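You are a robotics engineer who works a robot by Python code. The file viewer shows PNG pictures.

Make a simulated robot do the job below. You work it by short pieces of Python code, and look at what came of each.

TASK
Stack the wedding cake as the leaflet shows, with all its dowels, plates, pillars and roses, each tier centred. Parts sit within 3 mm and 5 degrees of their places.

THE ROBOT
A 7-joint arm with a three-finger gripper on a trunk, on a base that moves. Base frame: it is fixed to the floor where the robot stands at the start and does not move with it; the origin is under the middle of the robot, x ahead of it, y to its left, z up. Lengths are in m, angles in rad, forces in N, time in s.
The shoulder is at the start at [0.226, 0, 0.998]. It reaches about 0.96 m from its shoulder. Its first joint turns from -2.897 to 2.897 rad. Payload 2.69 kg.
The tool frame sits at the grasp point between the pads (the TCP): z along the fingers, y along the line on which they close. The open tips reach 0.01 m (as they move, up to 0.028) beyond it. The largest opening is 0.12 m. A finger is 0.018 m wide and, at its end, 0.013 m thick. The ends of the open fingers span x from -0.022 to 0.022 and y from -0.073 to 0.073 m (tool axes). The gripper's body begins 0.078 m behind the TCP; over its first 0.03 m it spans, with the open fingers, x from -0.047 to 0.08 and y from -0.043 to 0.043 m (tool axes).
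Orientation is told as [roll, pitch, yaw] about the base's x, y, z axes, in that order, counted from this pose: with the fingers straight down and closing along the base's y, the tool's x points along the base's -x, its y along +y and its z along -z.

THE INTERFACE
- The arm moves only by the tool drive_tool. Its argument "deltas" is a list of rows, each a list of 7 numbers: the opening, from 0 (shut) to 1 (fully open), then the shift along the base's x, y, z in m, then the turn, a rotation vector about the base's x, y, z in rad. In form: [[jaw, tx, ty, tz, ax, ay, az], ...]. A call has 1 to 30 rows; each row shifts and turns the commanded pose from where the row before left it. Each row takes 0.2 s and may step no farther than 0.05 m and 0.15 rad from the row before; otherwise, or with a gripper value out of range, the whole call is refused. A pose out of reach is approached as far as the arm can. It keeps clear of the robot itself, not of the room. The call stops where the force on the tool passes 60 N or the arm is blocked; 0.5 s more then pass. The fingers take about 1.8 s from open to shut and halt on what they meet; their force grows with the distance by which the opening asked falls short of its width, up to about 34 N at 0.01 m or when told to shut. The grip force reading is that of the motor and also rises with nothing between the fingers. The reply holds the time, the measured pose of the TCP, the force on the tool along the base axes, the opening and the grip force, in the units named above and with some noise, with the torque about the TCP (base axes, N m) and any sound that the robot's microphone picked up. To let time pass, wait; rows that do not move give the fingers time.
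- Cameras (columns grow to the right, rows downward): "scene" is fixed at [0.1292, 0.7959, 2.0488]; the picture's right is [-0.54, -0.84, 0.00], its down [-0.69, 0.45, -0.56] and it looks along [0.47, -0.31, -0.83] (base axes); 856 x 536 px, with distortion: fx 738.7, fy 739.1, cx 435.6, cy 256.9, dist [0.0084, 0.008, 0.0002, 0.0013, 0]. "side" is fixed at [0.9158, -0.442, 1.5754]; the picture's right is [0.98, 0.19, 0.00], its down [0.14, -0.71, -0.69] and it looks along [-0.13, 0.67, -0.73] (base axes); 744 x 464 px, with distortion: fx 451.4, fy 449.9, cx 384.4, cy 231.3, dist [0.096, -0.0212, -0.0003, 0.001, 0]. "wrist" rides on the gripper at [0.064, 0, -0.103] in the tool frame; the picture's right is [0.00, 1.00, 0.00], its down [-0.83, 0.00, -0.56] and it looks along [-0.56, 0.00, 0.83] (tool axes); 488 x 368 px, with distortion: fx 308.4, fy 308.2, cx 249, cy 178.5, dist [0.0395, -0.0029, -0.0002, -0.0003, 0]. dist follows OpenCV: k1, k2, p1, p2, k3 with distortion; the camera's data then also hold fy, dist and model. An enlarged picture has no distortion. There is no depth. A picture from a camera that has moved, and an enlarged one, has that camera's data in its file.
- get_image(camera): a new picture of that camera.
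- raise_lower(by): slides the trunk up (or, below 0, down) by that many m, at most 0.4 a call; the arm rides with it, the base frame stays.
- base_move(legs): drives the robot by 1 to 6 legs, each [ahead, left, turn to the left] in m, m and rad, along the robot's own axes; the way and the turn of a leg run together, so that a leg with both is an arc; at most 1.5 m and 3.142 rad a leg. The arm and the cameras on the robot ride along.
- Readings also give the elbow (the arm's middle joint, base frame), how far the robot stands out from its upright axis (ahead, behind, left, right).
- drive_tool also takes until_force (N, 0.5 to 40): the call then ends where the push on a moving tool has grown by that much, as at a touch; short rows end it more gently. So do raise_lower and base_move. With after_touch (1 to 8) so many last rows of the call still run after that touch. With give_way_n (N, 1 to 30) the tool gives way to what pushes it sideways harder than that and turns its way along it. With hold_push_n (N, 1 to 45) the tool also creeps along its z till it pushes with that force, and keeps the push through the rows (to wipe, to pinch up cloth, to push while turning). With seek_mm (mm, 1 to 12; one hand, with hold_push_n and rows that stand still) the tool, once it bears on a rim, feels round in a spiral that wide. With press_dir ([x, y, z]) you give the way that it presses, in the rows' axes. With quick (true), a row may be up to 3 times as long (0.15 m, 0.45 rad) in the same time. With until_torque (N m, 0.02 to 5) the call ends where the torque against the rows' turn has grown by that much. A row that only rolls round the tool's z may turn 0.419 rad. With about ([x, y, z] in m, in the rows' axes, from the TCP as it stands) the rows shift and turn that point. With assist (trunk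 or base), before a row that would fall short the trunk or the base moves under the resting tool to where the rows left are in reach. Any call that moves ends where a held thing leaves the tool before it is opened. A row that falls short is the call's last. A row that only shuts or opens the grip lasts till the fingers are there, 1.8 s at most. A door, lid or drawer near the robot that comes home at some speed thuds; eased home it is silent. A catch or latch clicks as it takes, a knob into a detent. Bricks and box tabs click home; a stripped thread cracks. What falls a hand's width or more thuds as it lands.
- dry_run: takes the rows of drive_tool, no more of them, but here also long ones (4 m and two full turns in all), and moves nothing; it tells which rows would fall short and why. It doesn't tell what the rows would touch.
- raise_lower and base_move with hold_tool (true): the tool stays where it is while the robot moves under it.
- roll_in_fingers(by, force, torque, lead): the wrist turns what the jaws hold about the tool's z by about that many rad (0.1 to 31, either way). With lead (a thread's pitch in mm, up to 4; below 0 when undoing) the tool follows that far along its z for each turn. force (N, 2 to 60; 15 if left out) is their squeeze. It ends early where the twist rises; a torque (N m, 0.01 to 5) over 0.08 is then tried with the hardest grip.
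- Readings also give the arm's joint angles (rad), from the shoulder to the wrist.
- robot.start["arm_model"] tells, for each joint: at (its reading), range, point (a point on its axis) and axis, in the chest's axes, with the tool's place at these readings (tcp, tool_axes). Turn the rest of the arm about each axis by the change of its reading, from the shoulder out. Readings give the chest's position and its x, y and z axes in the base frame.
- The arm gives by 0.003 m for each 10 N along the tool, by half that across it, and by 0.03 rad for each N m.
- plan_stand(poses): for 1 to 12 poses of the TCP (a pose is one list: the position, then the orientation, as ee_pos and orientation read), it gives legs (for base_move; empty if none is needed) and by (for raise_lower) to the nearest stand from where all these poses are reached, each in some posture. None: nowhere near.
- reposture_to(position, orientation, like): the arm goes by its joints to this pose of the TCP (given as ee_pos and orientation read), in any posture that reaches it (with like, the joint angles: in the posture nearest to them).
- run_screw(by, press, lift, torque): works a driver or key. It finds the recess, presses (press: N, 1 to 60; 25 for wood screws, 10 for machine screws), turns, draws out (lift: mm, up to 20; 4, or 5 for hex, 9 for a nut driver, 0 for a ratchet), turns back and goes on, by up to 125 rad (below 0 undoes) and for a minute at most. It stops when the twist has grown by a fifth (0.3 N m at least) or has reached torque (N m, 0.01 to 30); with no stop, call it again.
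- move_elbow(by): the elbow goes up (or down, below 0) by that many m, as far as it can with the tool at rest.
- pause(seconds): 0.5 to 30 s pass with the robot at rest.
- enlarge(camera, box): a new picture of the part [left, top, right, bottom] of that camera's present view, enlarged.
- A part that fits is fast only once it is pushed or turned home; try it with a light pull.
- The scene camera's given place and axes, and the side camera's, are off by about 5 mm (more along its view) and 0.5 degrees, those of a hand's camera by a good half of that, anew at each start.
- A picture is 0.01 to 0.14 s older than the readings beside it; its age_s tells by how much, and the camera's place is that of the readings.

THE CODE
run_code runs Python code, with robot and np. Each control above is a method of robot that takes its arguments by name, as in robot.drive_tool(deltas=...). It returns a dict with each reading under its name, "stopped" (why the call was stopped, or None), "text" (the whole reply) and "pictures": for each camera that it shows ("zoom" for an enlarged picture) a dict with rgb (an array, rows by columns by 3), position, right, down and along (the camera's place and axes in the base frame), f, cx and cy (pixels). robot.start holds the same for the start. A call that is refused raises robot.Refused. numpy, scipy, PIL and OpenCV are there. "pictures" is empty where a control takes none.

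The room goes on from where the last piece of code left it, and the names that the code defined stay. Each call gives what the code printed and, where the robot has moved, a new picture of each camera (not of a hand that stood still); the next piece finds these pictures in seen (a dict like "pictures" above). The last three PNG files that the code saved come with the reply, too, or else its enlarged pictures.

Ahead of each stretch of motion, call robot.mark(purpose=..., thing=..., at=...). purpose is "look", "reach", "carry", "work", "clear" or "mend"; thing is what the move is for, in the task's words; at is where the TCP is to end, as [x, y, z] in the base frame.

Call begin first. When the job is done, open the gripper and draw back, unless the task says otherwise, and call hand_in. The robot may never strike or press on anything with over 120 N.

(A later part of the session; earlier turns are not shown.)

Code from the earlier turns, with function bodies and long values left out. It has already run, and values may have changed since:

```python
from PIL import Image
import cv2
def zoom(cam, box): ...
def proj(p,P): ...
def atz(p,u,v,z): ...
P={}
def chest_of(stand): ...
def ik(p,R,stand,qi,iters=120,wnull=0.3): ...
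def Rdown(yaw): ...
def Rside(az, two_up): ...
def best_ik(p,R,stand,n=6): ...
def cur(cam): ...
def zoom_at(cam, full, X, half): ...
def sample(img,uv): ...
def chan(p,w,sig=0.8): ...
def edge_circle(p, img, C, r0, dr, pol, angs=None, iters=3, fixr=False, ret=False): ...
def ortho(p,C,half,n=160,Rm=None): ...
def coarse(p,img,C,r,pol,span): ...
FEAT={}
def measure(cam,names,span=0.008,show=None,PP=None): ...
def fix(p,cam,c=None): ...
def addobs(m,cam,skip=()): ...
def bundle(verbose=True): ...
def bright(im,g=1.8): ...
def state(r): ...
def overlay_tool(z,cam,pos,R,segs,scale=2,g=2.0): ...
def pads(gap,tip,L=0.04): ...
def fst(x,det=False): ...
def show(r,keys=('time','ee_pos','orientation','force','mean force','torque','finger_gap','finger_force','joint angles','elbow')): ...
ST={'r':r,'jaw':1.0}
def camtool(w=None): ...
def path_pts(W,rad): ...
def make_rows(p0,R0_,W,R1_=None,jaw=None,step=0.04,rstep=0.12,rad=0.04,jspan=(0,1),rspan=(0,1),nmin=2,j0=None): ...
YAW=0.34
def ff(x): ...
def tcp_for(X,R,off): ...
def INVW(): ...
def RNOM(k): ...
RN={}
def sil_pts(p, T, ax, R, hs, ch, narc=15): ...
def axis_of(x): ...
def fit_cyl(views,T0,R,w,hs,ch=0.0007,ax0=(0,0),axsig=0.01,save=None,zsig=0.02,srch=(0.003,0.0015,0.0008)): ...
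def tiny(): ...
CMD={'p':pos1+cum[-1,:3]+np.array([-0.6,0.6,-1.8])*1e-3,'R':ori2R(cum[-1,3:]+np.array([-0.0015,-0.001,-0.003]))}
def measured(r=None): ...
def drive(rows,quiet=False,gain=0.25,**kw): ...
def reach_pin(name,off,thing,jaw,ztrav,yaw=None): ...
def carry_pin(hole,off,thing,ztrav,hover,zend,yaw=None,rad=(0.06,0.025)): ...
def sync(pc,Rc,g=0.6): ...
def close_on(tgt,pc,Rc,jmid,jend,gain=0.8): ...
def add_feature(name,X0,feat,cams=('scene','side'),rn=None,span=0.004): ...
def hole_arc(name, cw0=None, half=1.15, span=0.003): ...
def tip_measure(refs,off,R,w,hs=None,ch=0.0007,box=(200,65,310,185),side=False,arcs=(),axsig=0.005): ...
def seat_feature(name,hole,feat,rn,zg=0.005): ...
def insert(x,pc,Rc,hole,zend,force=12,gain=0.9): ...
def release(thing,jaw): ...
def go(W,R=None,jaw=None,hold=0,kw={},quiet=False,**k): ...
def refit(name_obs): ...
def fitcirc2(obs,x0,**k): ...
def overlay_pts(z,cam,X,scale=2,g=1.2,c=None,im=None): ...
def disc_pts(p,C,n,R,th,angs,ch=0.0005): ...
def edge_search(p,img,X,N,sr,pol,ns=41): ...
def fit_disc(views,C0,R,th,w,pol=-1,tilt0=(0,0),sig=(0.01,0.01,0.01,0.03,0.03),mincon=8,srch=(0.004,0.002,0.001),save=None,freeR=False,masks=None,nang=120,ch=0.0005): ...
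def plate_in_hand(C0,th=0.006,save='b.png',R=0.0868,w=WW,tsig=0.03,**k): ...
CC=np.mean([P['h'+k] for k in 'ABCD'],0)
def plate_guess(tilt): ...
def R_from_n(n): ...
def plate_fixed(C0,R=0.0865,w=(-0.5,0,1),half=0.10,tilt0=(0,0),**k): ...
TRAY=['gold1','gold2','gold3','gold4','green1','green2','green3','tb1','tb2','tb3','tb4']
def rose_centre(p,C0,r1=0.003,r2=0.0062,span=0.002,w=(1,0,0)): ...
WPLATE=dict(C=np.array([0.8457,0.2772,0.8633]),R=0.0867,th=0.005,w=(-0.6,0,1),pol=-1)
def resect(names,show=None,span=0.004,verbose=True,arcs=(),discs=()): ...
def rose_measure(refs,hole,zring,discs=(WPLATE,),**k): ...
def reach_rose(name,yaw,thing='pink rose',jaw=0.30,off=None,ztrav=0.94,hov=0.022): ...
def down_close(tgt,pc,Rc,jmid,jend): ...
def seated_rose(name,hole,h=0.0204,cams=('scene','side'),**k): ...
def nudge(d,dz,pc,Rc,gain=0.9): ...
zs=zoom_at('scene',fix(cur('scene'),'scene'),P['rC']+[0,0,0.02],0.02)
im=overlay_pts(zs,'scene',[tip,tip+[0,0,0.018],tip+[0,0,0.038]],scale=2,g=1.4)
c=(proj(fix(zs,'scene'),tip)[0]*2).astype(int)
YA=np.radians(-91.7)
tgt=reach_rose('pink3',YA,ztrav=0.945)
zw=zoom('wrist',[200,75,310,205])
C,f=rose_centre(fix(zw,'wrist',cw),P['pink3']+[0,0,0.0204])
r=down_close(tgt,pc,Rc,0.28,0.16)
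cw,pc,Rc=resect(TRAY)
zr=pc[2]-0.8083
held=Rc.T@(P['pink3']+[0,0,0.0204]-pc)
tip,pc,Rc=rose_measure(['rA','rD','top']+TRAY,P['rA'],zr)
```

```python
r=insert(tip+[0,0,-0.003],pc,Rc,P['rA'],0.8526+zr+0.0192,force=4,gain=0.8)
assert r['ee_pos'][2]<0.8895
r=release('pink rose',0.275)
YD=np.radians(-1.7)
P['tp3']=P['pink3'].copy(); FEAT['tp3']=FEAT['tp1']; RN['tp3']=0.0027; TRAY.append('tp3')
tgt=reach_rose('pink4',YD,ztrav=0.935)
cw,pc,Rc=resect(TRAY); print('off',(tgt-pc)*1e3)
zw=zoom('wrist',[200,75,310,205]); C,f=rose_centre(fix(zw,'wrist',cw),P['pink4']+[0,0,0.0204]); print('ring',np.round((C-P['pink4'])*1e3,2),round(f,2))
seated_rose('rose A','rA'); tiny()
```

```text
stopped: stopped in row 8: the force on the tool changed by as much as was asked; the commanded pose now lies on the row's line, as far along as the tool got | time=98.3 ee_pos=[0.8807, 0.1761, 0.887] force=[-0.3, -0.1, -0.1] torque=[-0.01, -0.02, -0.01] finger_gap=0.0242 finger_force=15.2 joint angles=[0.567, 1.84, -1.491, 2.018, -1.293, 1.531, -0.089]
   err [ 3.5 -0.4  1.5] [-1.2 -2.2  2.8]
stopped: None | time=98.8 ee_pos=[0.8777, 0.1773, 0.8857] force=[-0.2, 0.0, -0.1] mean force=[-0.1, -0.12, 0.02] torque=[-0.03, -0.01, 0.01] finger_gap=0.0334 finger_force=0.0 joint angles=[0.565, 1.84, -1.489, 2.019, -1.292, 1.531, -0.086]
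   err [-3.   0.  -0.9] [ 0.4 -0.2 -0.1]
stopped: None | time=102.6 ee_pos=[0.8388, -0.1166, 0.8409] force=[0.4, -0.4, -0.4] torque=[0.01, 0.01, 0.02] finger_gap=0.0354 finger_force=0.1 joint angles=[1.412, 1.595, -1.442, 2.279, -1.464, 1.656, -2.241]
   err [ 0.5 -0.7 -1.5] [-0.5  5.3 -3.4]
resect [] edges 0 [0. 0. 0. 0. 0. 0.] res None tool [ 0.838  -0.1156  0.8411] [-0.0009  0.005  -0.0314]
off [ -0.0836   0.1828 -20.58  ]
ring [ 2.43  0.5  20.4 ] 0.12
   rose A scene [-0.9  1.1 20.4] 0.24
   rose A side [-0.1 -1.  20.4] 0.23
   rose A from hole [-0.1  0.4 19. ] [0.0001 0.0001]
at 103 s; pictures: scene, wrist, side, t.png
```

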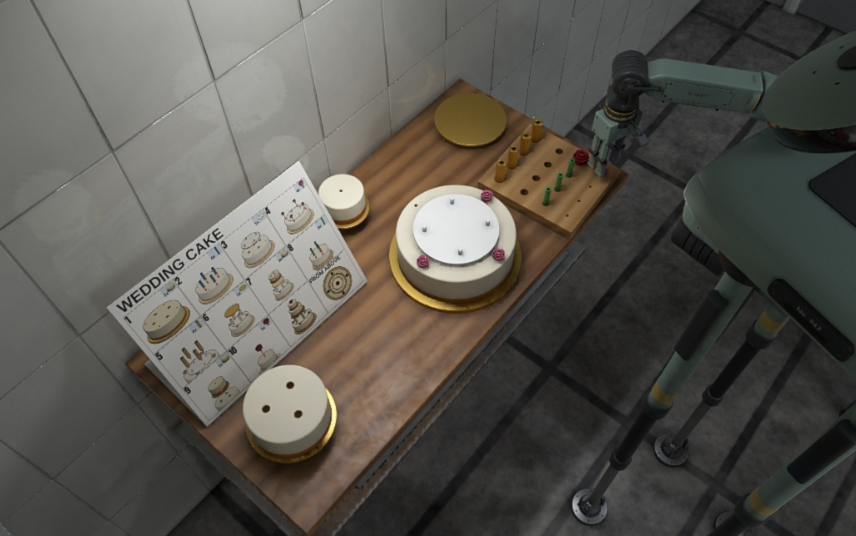

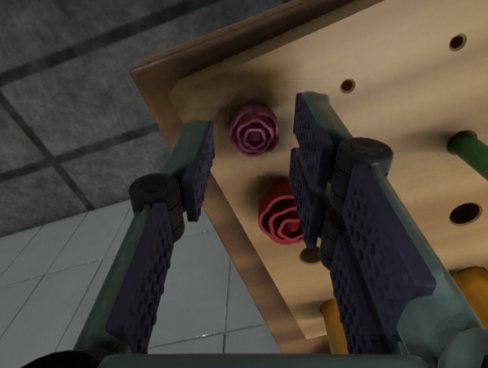

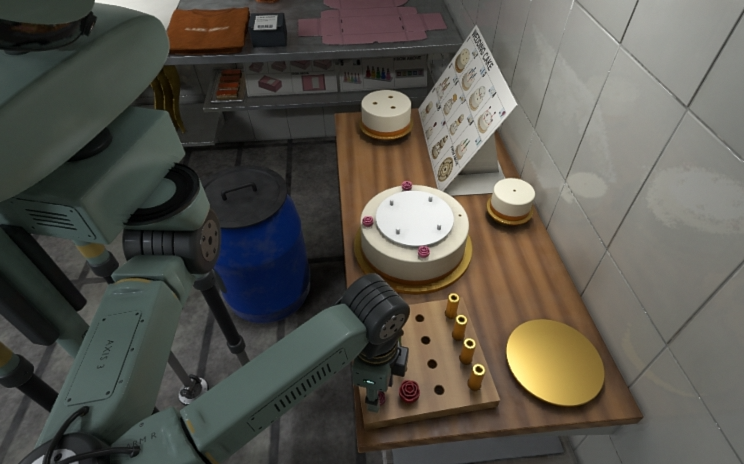

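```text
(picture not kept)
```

```python
m=measure('wrist',['tp2','tp3','tb2','tb3','tb4','green3'],span=0.004); print({k:(np.round((o['C']-P[k])*1e3,1).tolist(),round(o['r']*1e3,2),round(o['e']*1e3,2)) for k,o in m.items()})
pc=pc-np.r_[(C-P['pink4'])[:2],0]*0.85+[0,0,0.0005]
r=down_close(tgt,pc,Rc,0.28,0.16); assert 0.023<r['finger_gap']<0.026
for k in('tp1','tp2','tp3'): RN[k]=0.003
cw,pc,Rc=resect(TRAY); sync(pc,Rc); zr=pc[2]-0.8083; held=Rc.T@(P['pink4']+[0,0,0.0204]-pc); print('off',(tgt-pc)*1e3,'ring z',zr,'expected in tool',held*1e3)
carry_pin(P['rD'],[0,0.0011,zr+0.0204],'pink rose',0.955,0.032,0.886,yaw=YD,rad=(0.06,0.02))
tip,pc,Rc=rose_measure(['rD','top'],P['rD'],zr)
```

```text
{'tp2': ([2.4, 1.2, 0.0], np.float64(3.55), 0.1), 'tp3': ([2.7, 1.1, 0.0], np.float64(3.46), 0.1), 'tb2': ([3.1, 1.7, 0.0], np.float64(9.7), 0.06), 'tb3': ([2.6, -4.0, 0.0], np.float64(9.13), 0.27), 'tb4': ([4.2, 0.9, 0.0], np.float64(9.32), 0.24), 'green3': ([-3.8, -1.3, 0.0], np.float64(4.13), 0.29)}
stopped: None | time=104.0 ee_pos=[0.842, -0.1162, 0.8201] force=[-0.7, 0.2, -0.5] torque=[0.0, 0.01, -0.02] finger_gap=0.0242 finger_force=13.8 joint angles=[1.408, 1.573, -1.494, 2.276, -1.517, 1.632, -2.253]
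   err [ 4.2 -0.9 -0.3] [-0.4  1.2  5.4]
resect ['green3', 'tb4'] edges 0 [ 0.2 -3.5 -2.2 -0.1 -1.1 -0.2] res 0.05 tool [ 0.8382 -0.1163  0.8203] [-0.0025  0.0055 -0.0249]
off [-0.2392  0.8646  0.1514] ring z 0.012048563653517808 expected in tool [ 0.1891  2.0885 11.9446]
stopped: None | time=107.8 ee_pos=[0.944, 0.3133, 0.9154] force=[0.5, -0.6, 0.6] torque=[0.01, -0.04, 0.06] finger_gap=0.0242 finger_force=13.4 joint angles=[0.14, 1.874, -1.576, 1.513, -1.272, 1.581, -1.747]
   err [-0.6  4.5 -1.1] [ 0.1 -5.2  1.6]
resect ['rD'] edges 36 [-0.2 -1.1 -0.1  0.7 -0.6  0.5] res 0.29 tool [0.9442 0.3128 0.916 ] [-0.0002 -0.0048 -0.0282]
ring in tool [ 0.18  1.23 12.05] 0.17 tip-hole [-1.02  4.29 13.33]
at 108 s; pictures: scene, wrist, side, t.png
```

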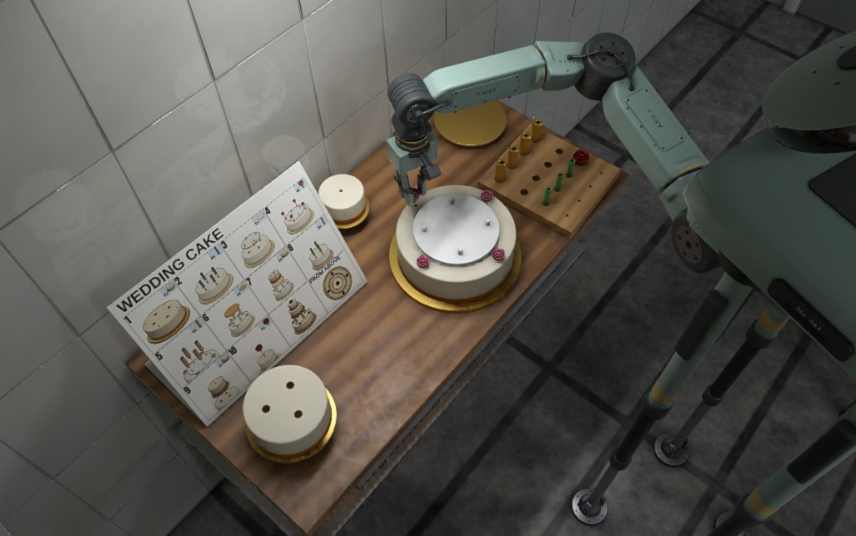

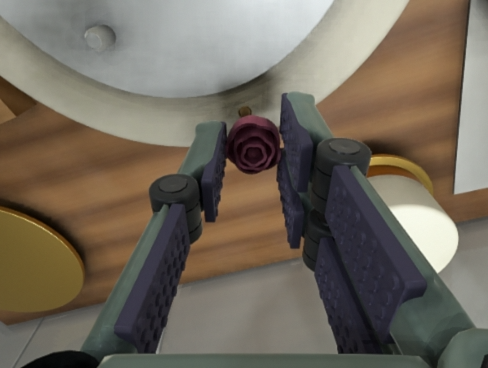

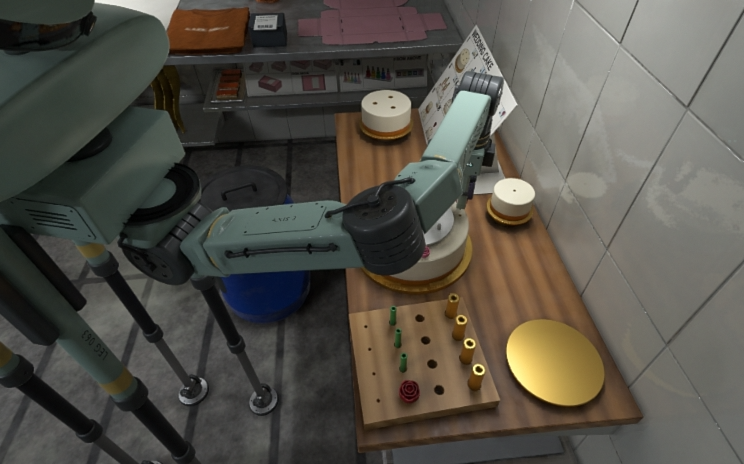

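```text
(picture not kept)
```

```python
r=nudge(P['rD']-tip,-0.003,pc,Rc,gain=0.85)
tip,pc,Rc=rose_measure(['rD','top'],P['rD'],zr)
def stem_views(tip,cams=('scene','side')):
    tiles=[]
    for c in cams:
        z=zoom_at(c,fix(cur(c),c),tip+[0,0,0.01],0.02); im=overlay_pts(z,c,[tip,tip+[0,0,0.038]],scale=2,g=1.4); u=(proj(fix(z,c),tip)[0]*2).astype(int)
        tiles.append(np.pad(im,((300,300),(300,300),(0,0)))[u[1]+50:u[1]+450,u[0]+100:u[0]+500])
    zw=zoom('wrist',[200,75,310,185]); tiles.append(cv2.resize(bright(zw['rgb'],1.4),(525,400)))
    Image.fromarray(np.hstack(tiles)).save('a.png')
stem_views(tip)
```

```text
stopped: None | time=108.5 ee_pos=[0.9457, 0.3073, 0.9137] force=[-0.8, -0.2, 0.9] torque=[0.01, -0.01, -0.01] finger_gap=0.0242 finger_force=12.5 joint angles=[0.157, 1.871, -1.576, 1.529, -1.274, 1.576, -1.749]
   err [ 0.3 -1.5  0.8] [ 0.4 -0.   1.1]
resect ['rD'] edges 38 [-1.3 -0.7  0.3  0.5 -1.   1.3] res 0.37 tool [0.9445 0.3067 0.9133] [-0.0001 -0.0046 -0.0278]
ring in tool [ 0.18  1.24 12.05] 0.16 tip-hole [-0.67 -1.78 10.64]
at 109 s; pictures: scene, wrist, side, t.png, a.png
```

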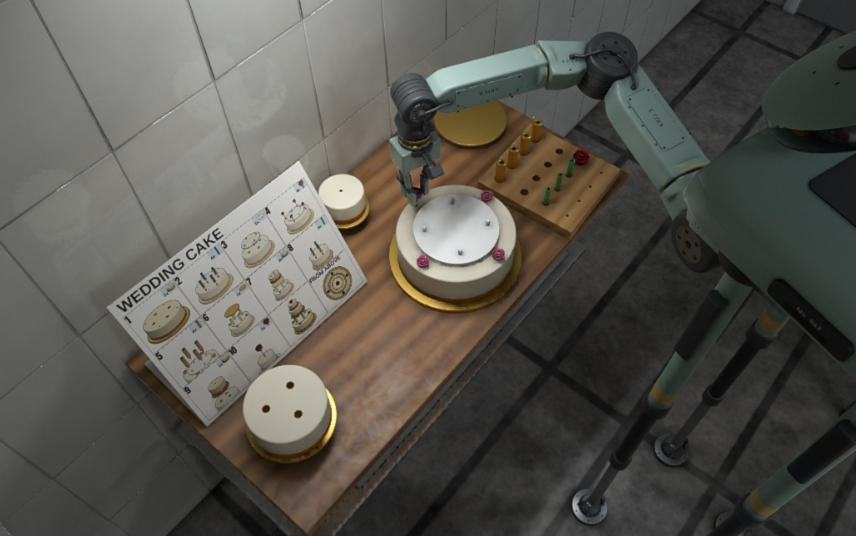

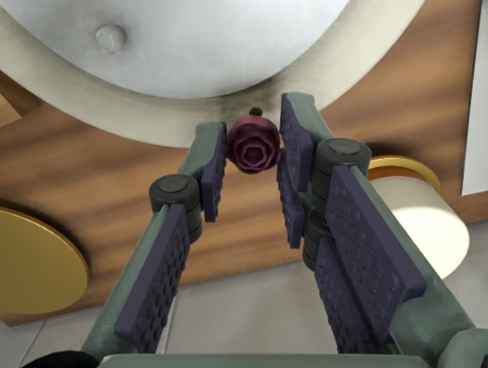

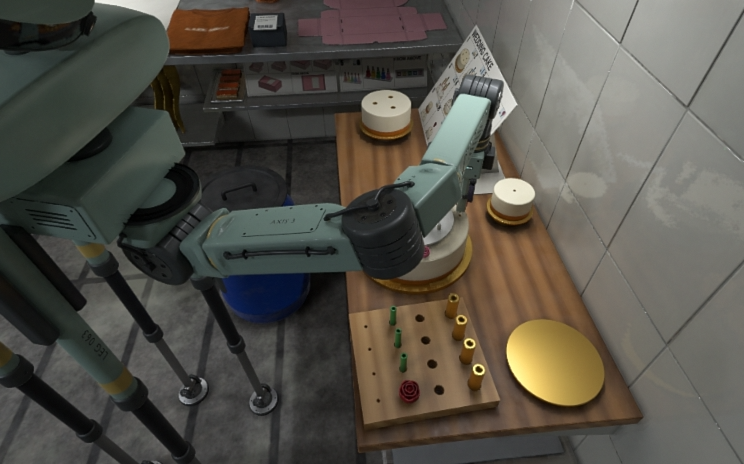

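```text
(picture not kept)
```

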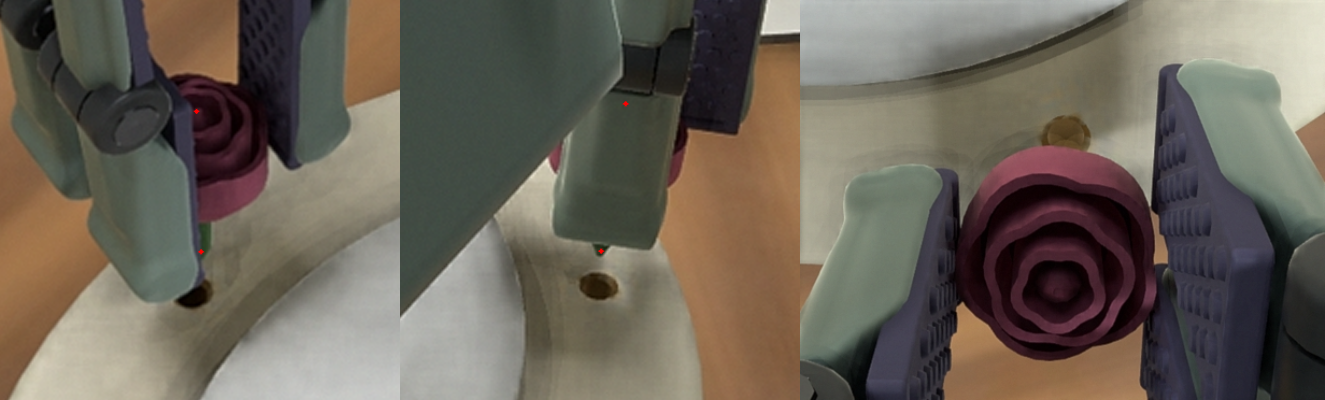

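```python
r=insert(tip+[0,0,-0.003],pc,Rc,P['rD'],0.8526+zr+0.0196,force=5,gain=0.5)
tip,pc,Rc=rose_measure(['top'],P['rD'],zr)
```

```text
stopped: stopped in row 6: the force on the tool changed by as much as was asked; the commanded pose now lies on the row's line, as far along as the tool got | time=110.1 ee_pos=[0.9448, 0.307, 0.9015] force=[1.4, 1.2, 1.2] torque=[0.04, -0.02, -0.04] finger_gap=0.0242 finger_force=13.4 joint angles=[0.161, 1.855, -1.588, 1.546, -1.292, 1.557, -1.742]
   err [-0.  -0.5 17.9] [ 4.6 -2.  -0.2]
resect [] edges 36 [-0.6 -1.5  0.1  0.2 -0.1 -0.3] res None tool [0.9437 0.3067 0.9019] [ 0.0051 -0.0061 -0.0265]
ring in tool [ 1.21  2.55 12.05] 0.58 tip-hole [-2.42 -0.26 -0.77]
at 110 s; pictures: scene, wrist, side, t.png
```

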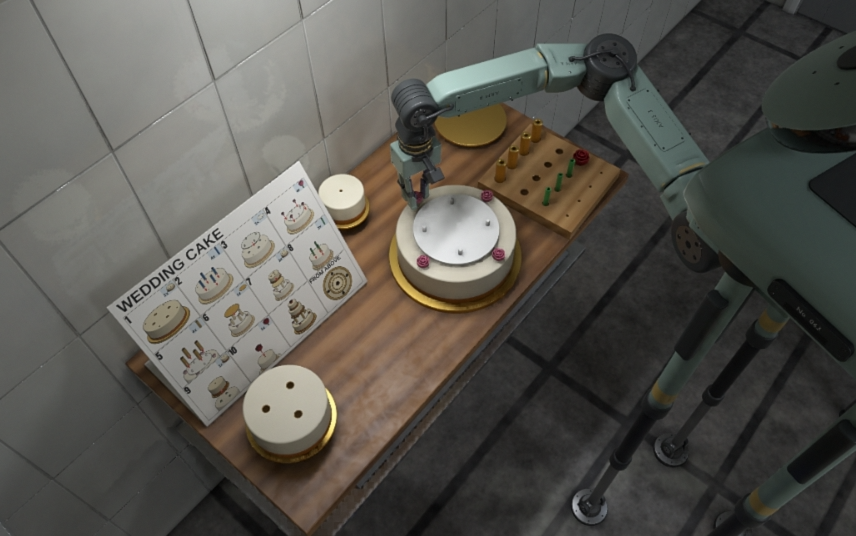

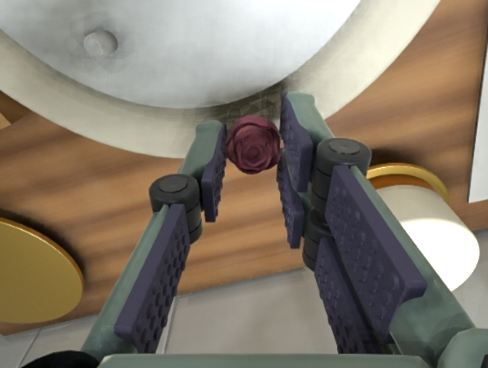

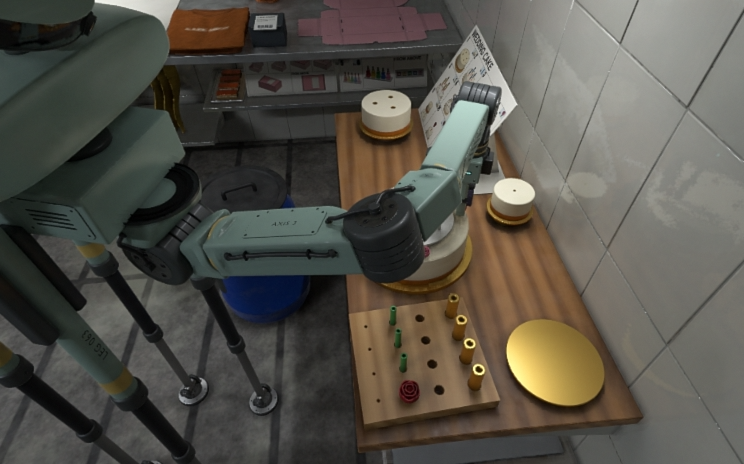

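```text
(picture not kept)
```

```python
r=robot.pause(seconds=0.5); show(r)
tip=pc+Rc@np.array([0.0002,0.0012,zr+0.038]); print((tip-P['rD'])*1e3)
stem_views(tip)
```

```text
stopped: None | time=110.7 ee_pos=[0.9446, 0.3067, 0.9015] orientation=[0.004, -0.007, -0.032] force=[1.9, 1.8, -0.6] mean force=[1.18, 1.95, 0.45] torque=[0.11, -0.07, 0.03] finger_gap=0.0242 finger_force=13.1 joint angles=[0.164, 1.855, -1.588, 1.548, -1.292, 1.555, -1.74] elbow=[0.8386, -0.0405, 1.1322]
[-1.4499 -1.6302 -0.7725]
at 111 s; pictures: scene, wrist, side, a.png
```

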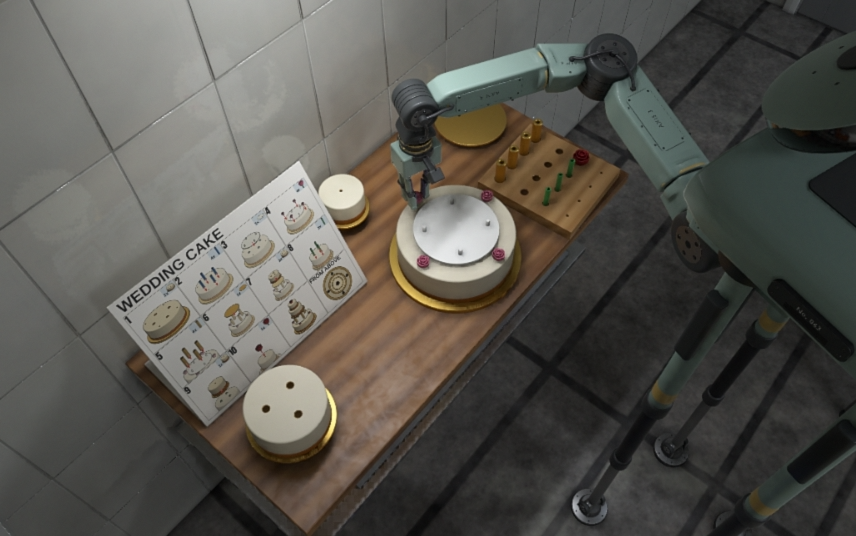

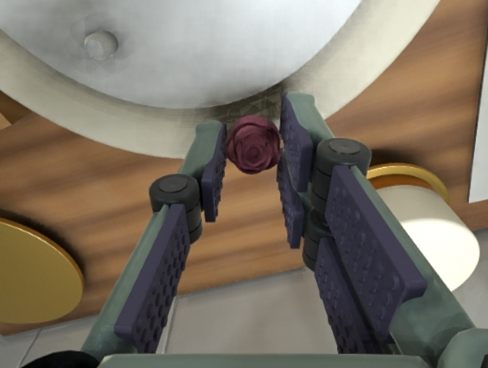

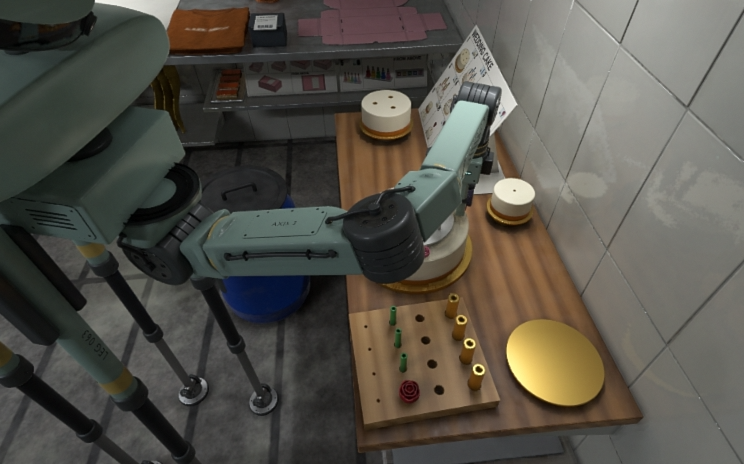

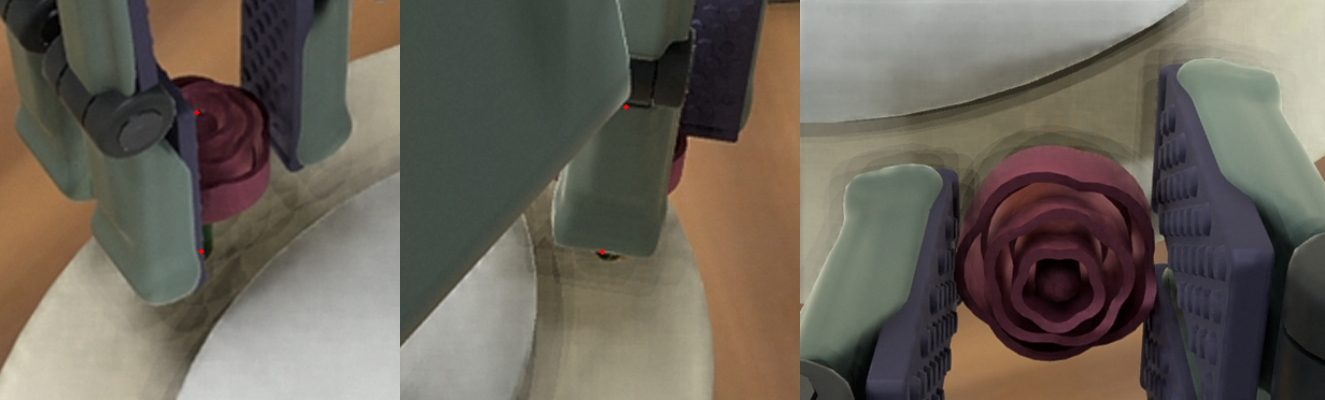

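```python
sync(pc,Rc,1.0); j=ST['jaw']
r=drive([[j,0.0009,0.0008,-0.001,0,0,0],[j,0.0003,0.0002,-0.003,0,0,0]]+[[j,0,0,-0.0044,0,0,0]]*3,until_force=6)
cw,pc,Rc=resect(['top'],discs=(WPLATE,)); tip=pc+Rc@np.array([0.0002,0.0012,zr+0.038]); print((tip-P['rD'])*1e3); tiny()
```

```text
stopped: None | time=112.1 ee_pos=[0.9462, 0.3081, 0.8843] force=[2.0, 2.6, 1.1] torque=[0.05, 0.0, 0.02] finger_gap=0.0242 finger_force=13.2 joint angles=[0.159, 1.833, -1.609, 1.553, -1.314, 1.532, -1.737]
   err [ 1.1  0.5 -0.7] [ 0.   0.1 -0.9]
resect [] edges 32 [-0.3 -0.7 -0.4  0.3 -0.2 -0.1] res None tool [0.9449 0.3078 0.8836] [ 0.0049 -0.0057 -0.0266]
[ -0.2208  -0.5247 -19.0532]
at 112 s; pictures: scene, wrist, side, t.png
```

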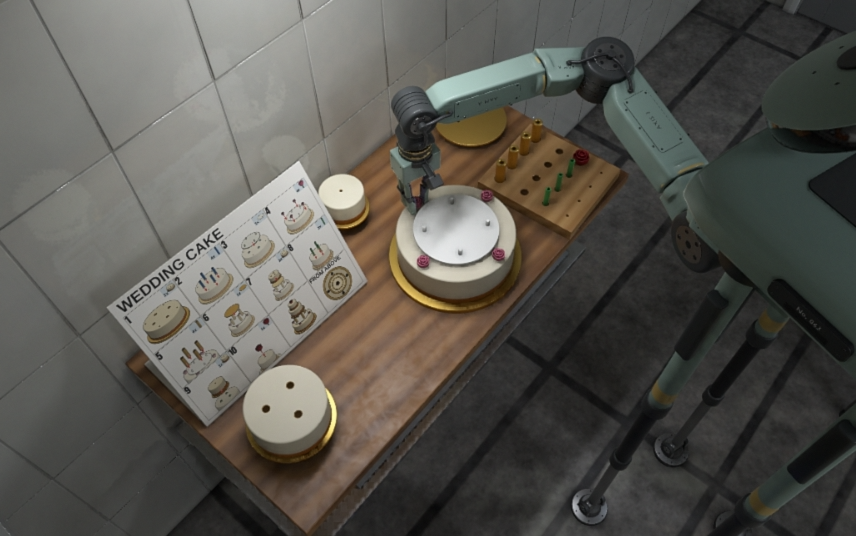

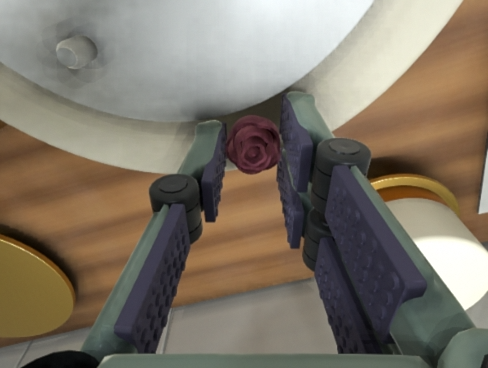

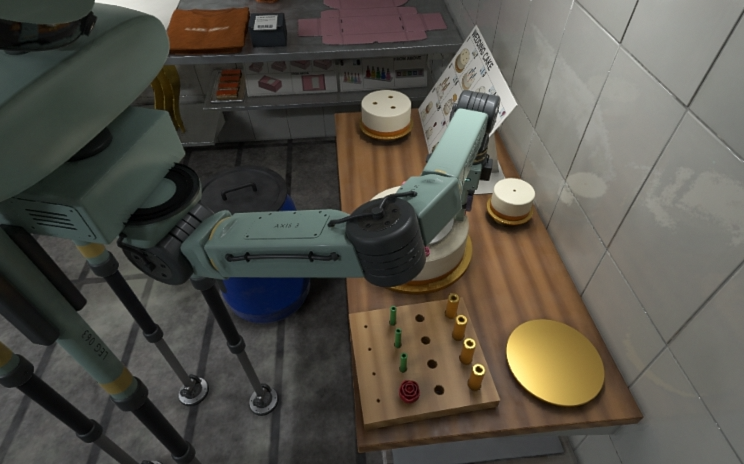

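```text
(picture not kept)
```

```python
sync(pc,Rc)
r=release('pink rose',0.275)
OFF_GOLD=[0.0,0.0012,0.0265-0.022]
def RNOM(k):
    if k in RN: return RN[k]
    return 0.00945 if k[0]=='h' else 0.0037 if (k[0]=='r' or k=='top') else 0.00745 if k[0]=='m' else 0.0051 if k[:4]=='blue' else 0.0052 if k[:4]=='gold' else 0.00333
def pin_centre(name,cw):
    m=measure('wrist',[name],span=0.004)[name]; X=atz(fix(m['p'],'wrist',cw),*m['uv'],P[name][2]); print(name,'seen off',np.round((X-P[name])*1e3,2),round(m['r']*1e3,2),round(m['e']*1e3,2)); return X
tgt=reach_rose('gold1',YAW,thing='gold pillar',jaw=0.30,off=OFF_GOLD,ztrav=0.94,hov=0.03)
cw,pc,Rc=resect(TRAY); print('off',(tgt-pc)*1e3); pin_centre('gold1',cw)
seated_rose('rose D','rD',h=0.0192); tiny()
```

```text
stopped: None | time=112.7 ee_pos=[0.9459, 0.3057, 0.8844] force=[0.0, -0.6, -0.4] mean force=[0.65, 1.02, 0.67] torque=[0.04, 0.0, -0.05] finger_gap=0.0327 finger_force=0.1 joint angles=[0.162, 1.834, -1.609, 1.559, -1.312, 1.531, -1.726]
   err [ 0.3 -1.9  0.3] [ -0.5  -1.5 -10. ]
stopped: None | time=115.1 ee_pos=[0.9516, 0.0856, 0.8792] force=[-0.5, -0.1, -0.3] torque=[0.0, -0.01, 0.03] finger_gap=0.0353 finger_force=0.0 joint angles=[0.731, 1.765, -1.492, 1.888, -1.361, 1.587, -2.318]
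   err [2.4 0.6 1.3] [-1.1  1.4 -5.5]
resect ['gold1', 'gold2', 'gold3'] edges 0 [-0.4 -1.5 -0.9  0.8 -0.3  3.3] res 0.09 tool [0.9503 0.0868 0.8792] [0.0018 0.0028 0.3328]
off [ -0.955   -0.6306 -31.2078]
gold1 seen off [-0.04 -0.07  0.  ] 5.53 0.13
   rose D scene [-0.4 -0.4 19.2] 0.2
   rose D side [ 1.5 -3.5 19.2] 0.58
at 115 s; pictures: scene, wrist, side, t.png
```

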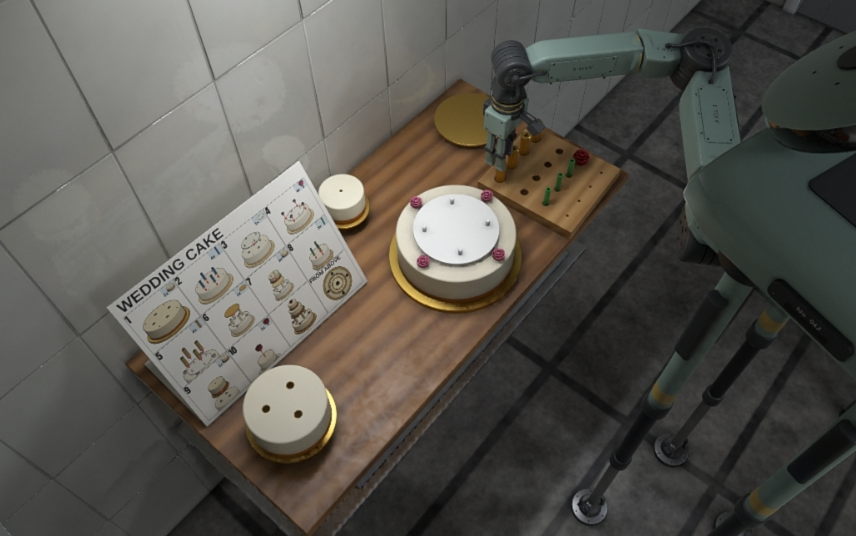

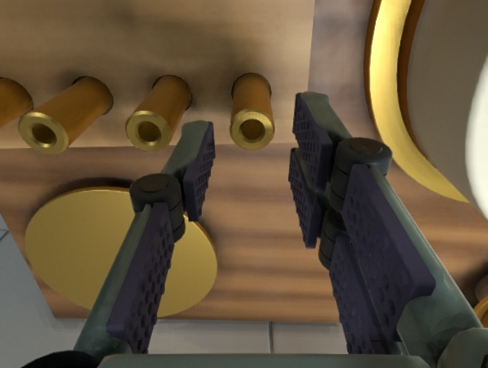

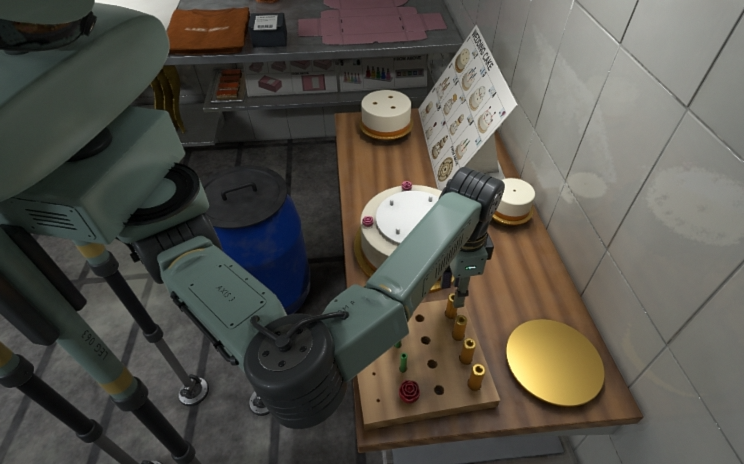

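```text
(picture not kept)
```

```python
ROSES={'RA':P['rA']+np.array([-0.1,0.4,19.1])*1e-3,'RB':P['rB']+np.array([-0.3,-0.1,19.2])*1e-3,'RC':P['rC']+np.array([0.4,0.4,19.3])*1e-3,'RD':P['rD']+np.array([-0.4,-0.4,19.2])*1e-3}
P.update(ROSES)
_measure=measure
def measure(cam,names,span=0.008,show=None,PP=None):
    out=_measure(cam,[k for k in names if k not in ROSES],span,show,PP); full=fix(cur(cam),cam)
    for k in names:
        if k in ROSES:
            z=zoom_at(cam,full,P[k],0.02)
            if z is None: continue
            zc=fix(z,cam); C,f=rose_centre(zc,P[k],span=0.004); RN[k]=0.005
            out[k]=dict(p={a:b for a,b in z.items() if a!='rgb'},uv=proj(zc,C)[0],r=0.005,e=0.0001 if f<0.35 else 0.001,C=C)
    return out
for k in 'ABCD': P['p'+k]=np.r_[P['h'+k][:2]+np.array([-0.2,0.0])*1e-3,0.8773]
r=down_close(tgt,pc,Rc,0.26,0.10); assert 0.020<r['finger_gap']<0.0225
TRAY.remove('gold1')
HELD_GOLD=[0,0.0012,0.082]
carry_pin(P['pD'],HELD_GOLD,'gold pillar',0.992,0.011,0.946,rad=(0.06,0.02))
def tip_measure(refs,off,R,w,hs=None,ch=0.0007,box=(195,65,315,185),side=False,arcs=(),axsig=0.005,discs=(),zsig=0.002):
    cw,pc,Rc=resect(refs,arcs=arcs,discs=discs); T0=pc+Rc@np.array(off); ax=-Rc[:,2]
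    zw=zoom('wrist',box); zs=zoom_at('scene',fix(cur('scene'),'scene'),T0+[0,0,0.01],0.03)
    views=[fix(zw,'wrist',cw),fix(zs,'scene')]
    if side: views.append(fix(zoom_at('side',fix(cur('side'),'side'),T0+[0,0,0.01],0.03),'side'))
    x,e=fit_cyl(views,T0,R,w,np.linspace(0.003,0.028,8) if hs is None else hs,ch=ch,ax0=ax[:2]/ax[2],save='a.png',zsig=zsig,axsig=axsig,srch=(0.0025,0.0012,0.0008))
    print('tip',x,'fit',round(e,2),'in tool',np.round(Rc.T@(x[:3]-pc)*1e3,1)); return x,pc,Rc
GW=(0.8,0,-1)
x,pc,Rc=tip_measure(['RA','RB','RC','RD','top'],HELD_GOLD,0.011,GW,ch=0.0012,discs=(WPLATE,),zsig=0.004); print('tip-peg',(x[:3]-P['pD'])*1e3)
```

```text
stopped: None | time=116.8 ee_pos=[0.9514, 0.0861, 0.847] force=[-0.5, 0.0, 0.0] torque=[0.0, -0.03, -0.01] finger_gap=0.0202 finger_force=25.2 joint angles=[0.733, 1.726, -1.545, 1.906, -1.415, 1.546, -2.311]
   err [ 1.8 -0.3 -0.7] [-3.9 -2.2  2.2]
stopped: None | time=119.7 ee_pos=[0.8728, 0.3334, 0.9697] force=[0.5, -0.3, 0.1] torque=[0.03, 0.0, -0.03] finger_gap=0.0202 finger_force=24.7 joint angles=[0.117, 1.962, -1.484, 1.627, -1.175, 1.634, -1.951]
   err [-2.3  1.4 -0.2] [-3.4 -1.   2.1]
resect ['top', 'RC'] edges 41 [-0.3  0.1  0.5  2.4 -5.7 -0.5] res 0.62 tool [0.8726 0.3343 0.97  ] [-0.0088  0.0026  0.3407]
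tip [ 0.8711  0.3352  0.8886 -0.0107 -0.0222] fit 0.17 in tool [ 0.9  2.1 81.4]
tip-peg [-3.3094  1.2243 11.2997]
at 120 s; pictures: scene, wrist, side, a.png
```

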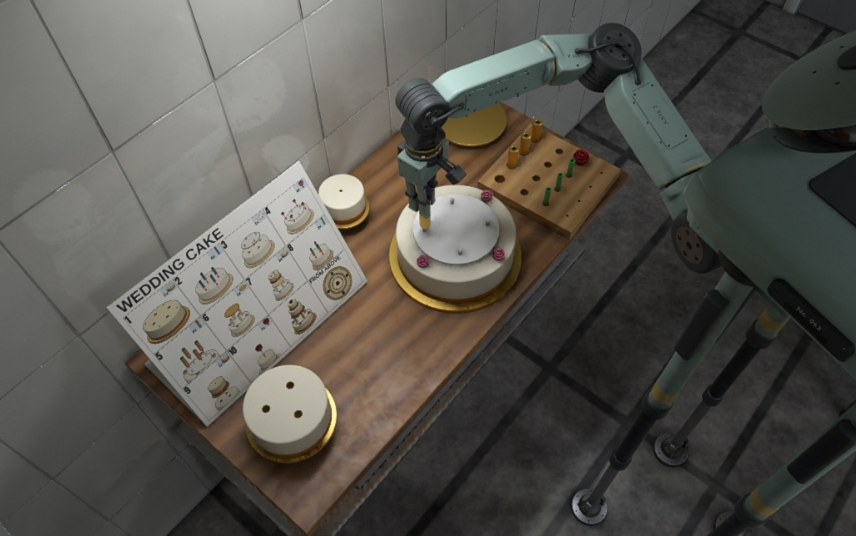

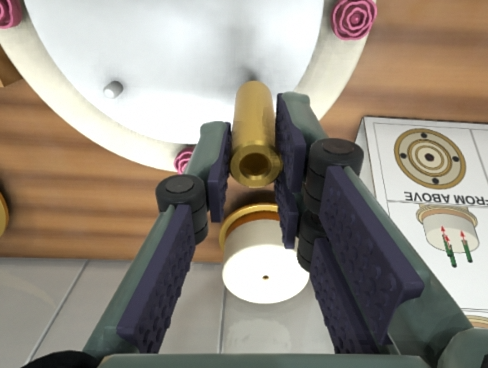

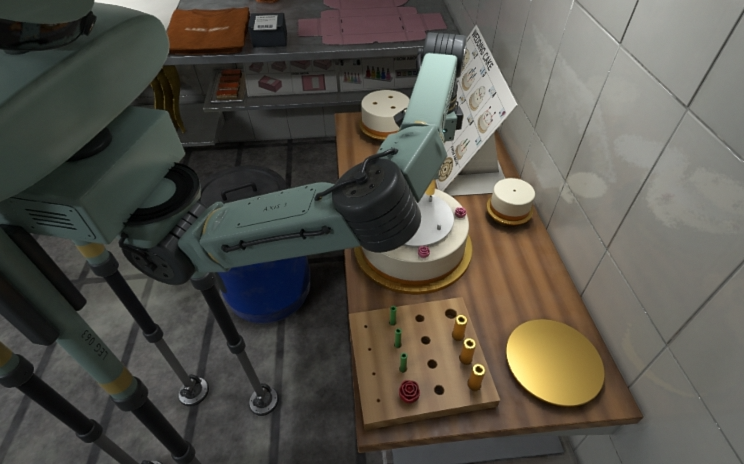

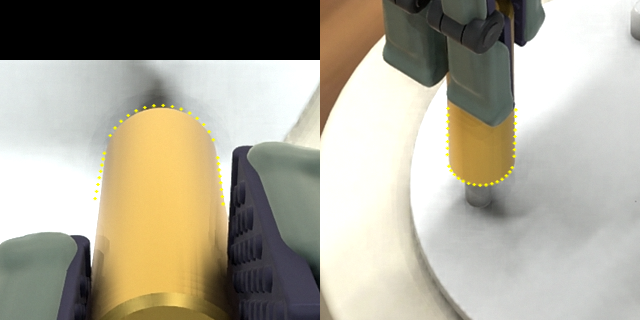

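```python
for R_ in (0.0105,0.0107):
    x,pc,Rc=tip_measure(['RA','RB','RC','RD','top'],HELD_GOLD,R_,GW,ch=0.0012,discs=(WPLATE,),zsig=0.004,side=True); print('tip-peg',(x[:3]-P['pD'])*1e3)
```

```text
resect ['top', 'RC'] edges 40 [-0.3  0.1  0.5  2.5 -5.7 -0.5] res 0.65 tool [0.8726 0.3343 0.97  ] [-0.0088  0.0027  0.3407]
tip [ 0.8714  0.3349  0.8871 -0.0117  0.0046] fit 0.15 in tool [ 0.8  1.7 82.9]
tip-peg [-3.0345  0.9331  9.7823]
resect ['top', 'RC'] edges 40 [-0.3  0.1  0.5  2.4 -5.6 -0.4] res 0.61 tool [0.8726 0.3343 0.97  ] [-0.0086  0.0026  0.3407]
tip [ 0.8714  0.3349  0.8874 -0.0248  0.0033] fit 0.17 in tool [ 0.7  1.7 82.6]
tip-peg [-3.019  0.948 10.08 ]
at 120 s; pictures: a.png
```

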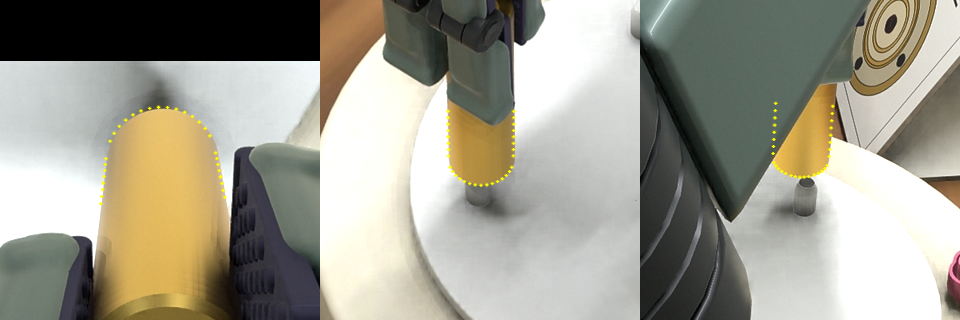

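```python
def insert(x,pc,Rc,hole,zend,force=12,gain=0.8,gy=None,dz_row=0.005):
    sync(pc,Rc,1.0)
    d=(np.array(hole)-x[:3]); h=-d[2]; d=d*np.array([gain,gain if gy is None else gy,1]); dz=zend-pc[2]; j=ST['jaw']
    rows=[[j,float(d[0]*0.75),float(d[1]*0.75),-float(min(0.3*h,0.004)),0,0,0],[j,float(d[0]*0.25),float(d[1]*0.25),-float(min(0.45*h,0.0048)),0,0,0]]
    rest=dz-rows[0][3]-rows[1][3]; n=int(np.ceil(-rest/dz_row))
    rows+=[[j,0,0,float(rest/n),0,0,0]]*n
    return drive(rows,until_force=force)
r=insert(x,pc,Rc,P['pD'],0.9455,force=6,gain=0.8,gy=0.5)
x,pc,Rc=tip_measure(['RA','RB','RC','RD','top'],[0.0005,0.0015,0.083],0.0105,GW,ch=0.0012,discs=(WPLATE,),zsig=0.004,side=True); print('tip-peg',(x[:3]-P['pD'])*1e3)
```

```text
stopped: None | time=121.3 ee_pos=[0.8771, 0.3328, 0.9464] force=[0.6, 0.4, 2.0] torque=[-0.02, 0.0, 0.0] finger_gap=0.0202 finger_force=25.1 joint angles=[0.122, 1.93, -1.513, 1.644, -1.21, 1.602, -1.953]
   err [ 2.8 -1.1  1. ] [ 5.6 -0.1  1.3]
resect ['top', 'RC'] edges 39 [ 0.2 -1.  -0.2  2.8 -0.6  1.2] res 0.89 tool [0.8773 0.3324 0.9461] [-0.0034  0.0037  0.3421]
tip [ 0.8763  0.3334  0.8627  0.0062 -0.0006] fit 0.22 in tool [ 0.4  1.6 83.4]
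tip-peg [  1.8662  -0.5452 -14.5803]
at 121 s; pictures: scene, wrist, side, a.png
```

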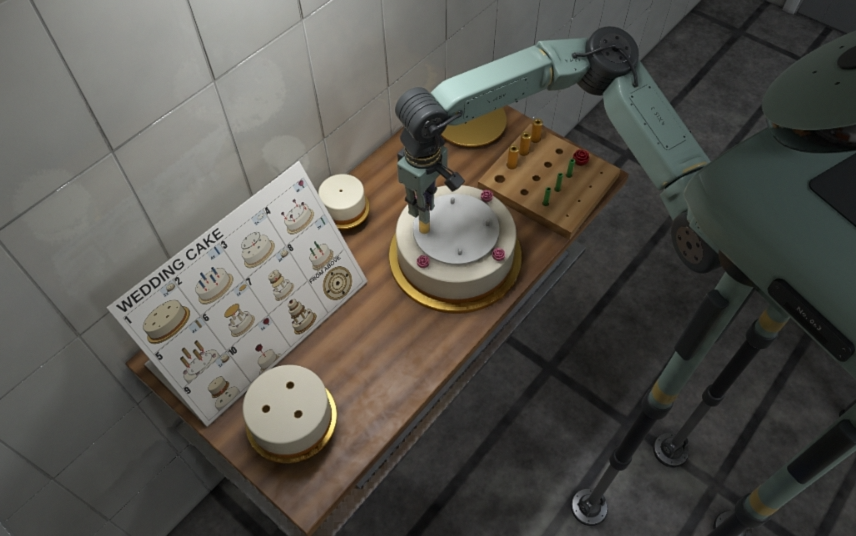

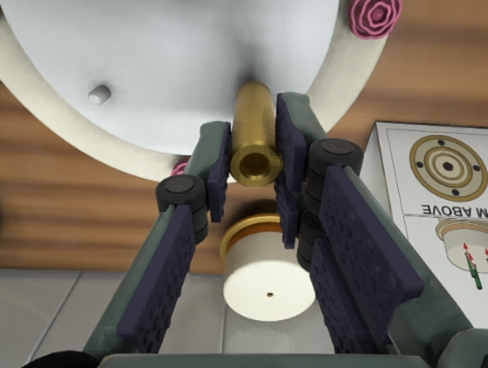

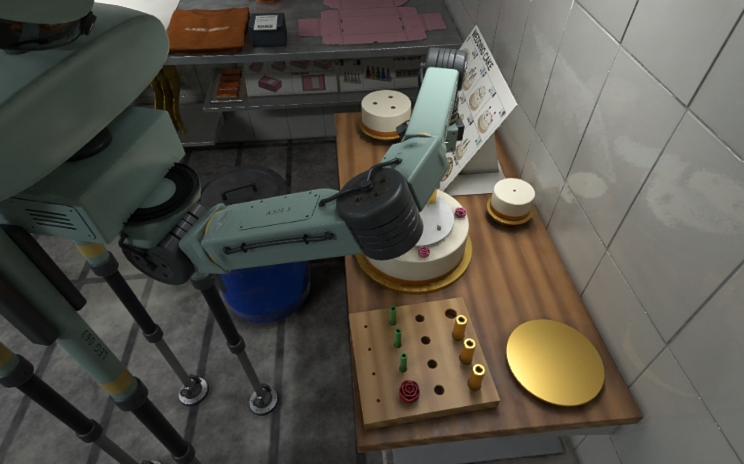

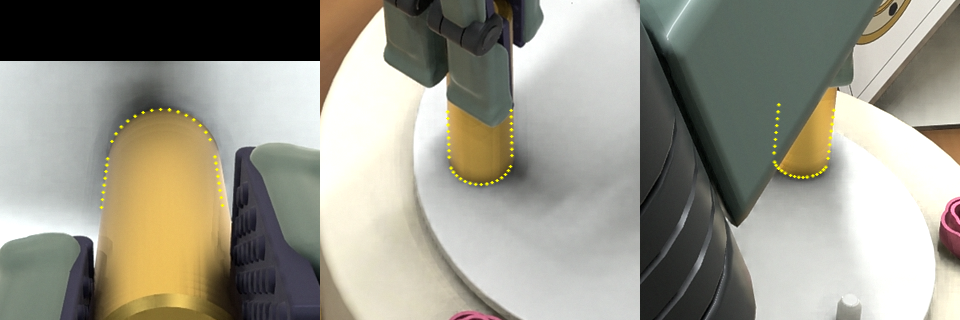

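```python
sync(pc,Rc)
r=release('gold pillar',0.28)
def reach_pillar(name):
    R=Rdown(YAW); tgt=tcp_for(P[name],R,OFF_GOLD); p=CMD['p']
    robot.mark(purpose='reach',thing='gold pillar',at=list(map(float,tgt)))
    mid=p+(tgt-p)*0.5
    r=go([[p[0],p[1],0.998],[mid[0],mid[1],0.995],[tgt[0],tgt[1],0.94],tgt+[0,0,0.028]],R,jaw=0.30,rad=[0.02,0.06,0.035],jspan=(0.25,0.7),rspan=(0.2,0.85))
    return tgt
tgt=reach_pillar('gold2')
cw,pc,Rc=resect(TRAY); print('off',(tgt-pc)*1e3); pin_centre('gold2',cw)
xp,vs=plate_fixed([CC[0],CC[1],0.8634])
```

```text
stopped: None | time=122.1 ee_pos=[0.8774, 0.3315, 0.9447] force=[-0.6, -0.5, -0.2] mean force=[0.01, -0.01, 0.56] torque=[0.03, 0.01, -0.01] finger_gap=0.0337 finger_force=0.1 joint angles=[0.122, 1.929, -1.515, 1.648, -1.21, 1.6, -1.951]
   err [ 0.4 -0.9 -1.2] [ 2.6 -2.2  2. ]
stopped: None | time=125.1 ee_pos=[0.969, 0.0401, 0.875] force=[1.2, 1.4, -0.5] torque=[0.01, -0.01, 0.0] finger_gap=0.0359 finger_force=0.1 joint angles=[0.819, 1.756, -1.497, 1.857, -1.372, 1.59, -2.443]
   err [ 2.   0.8 -0.7] [-1.6  2.3  3.7]
resect ['gold2', 'gold3', 'gold4'] edges 0 [ 0.4 -1.5 -1.1  0.8  0.1  3.8] res 0.11 tool [0.9667 0.04   0.8758] [0.0013 0.0038 0.3415]
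off [  0.1205  -0.5905 -27.7633]
gold2 seen off [-0.07 -0.04  0.  ] 5.47 0.13
disc [ 0.8465  0.2768  0.8632  0.0033 -0.0001  0.0865] 0.07 centre off [ 0.5 -0.2 10.6]
at 125 s; pictures: scene, wrist, side, a.png
```

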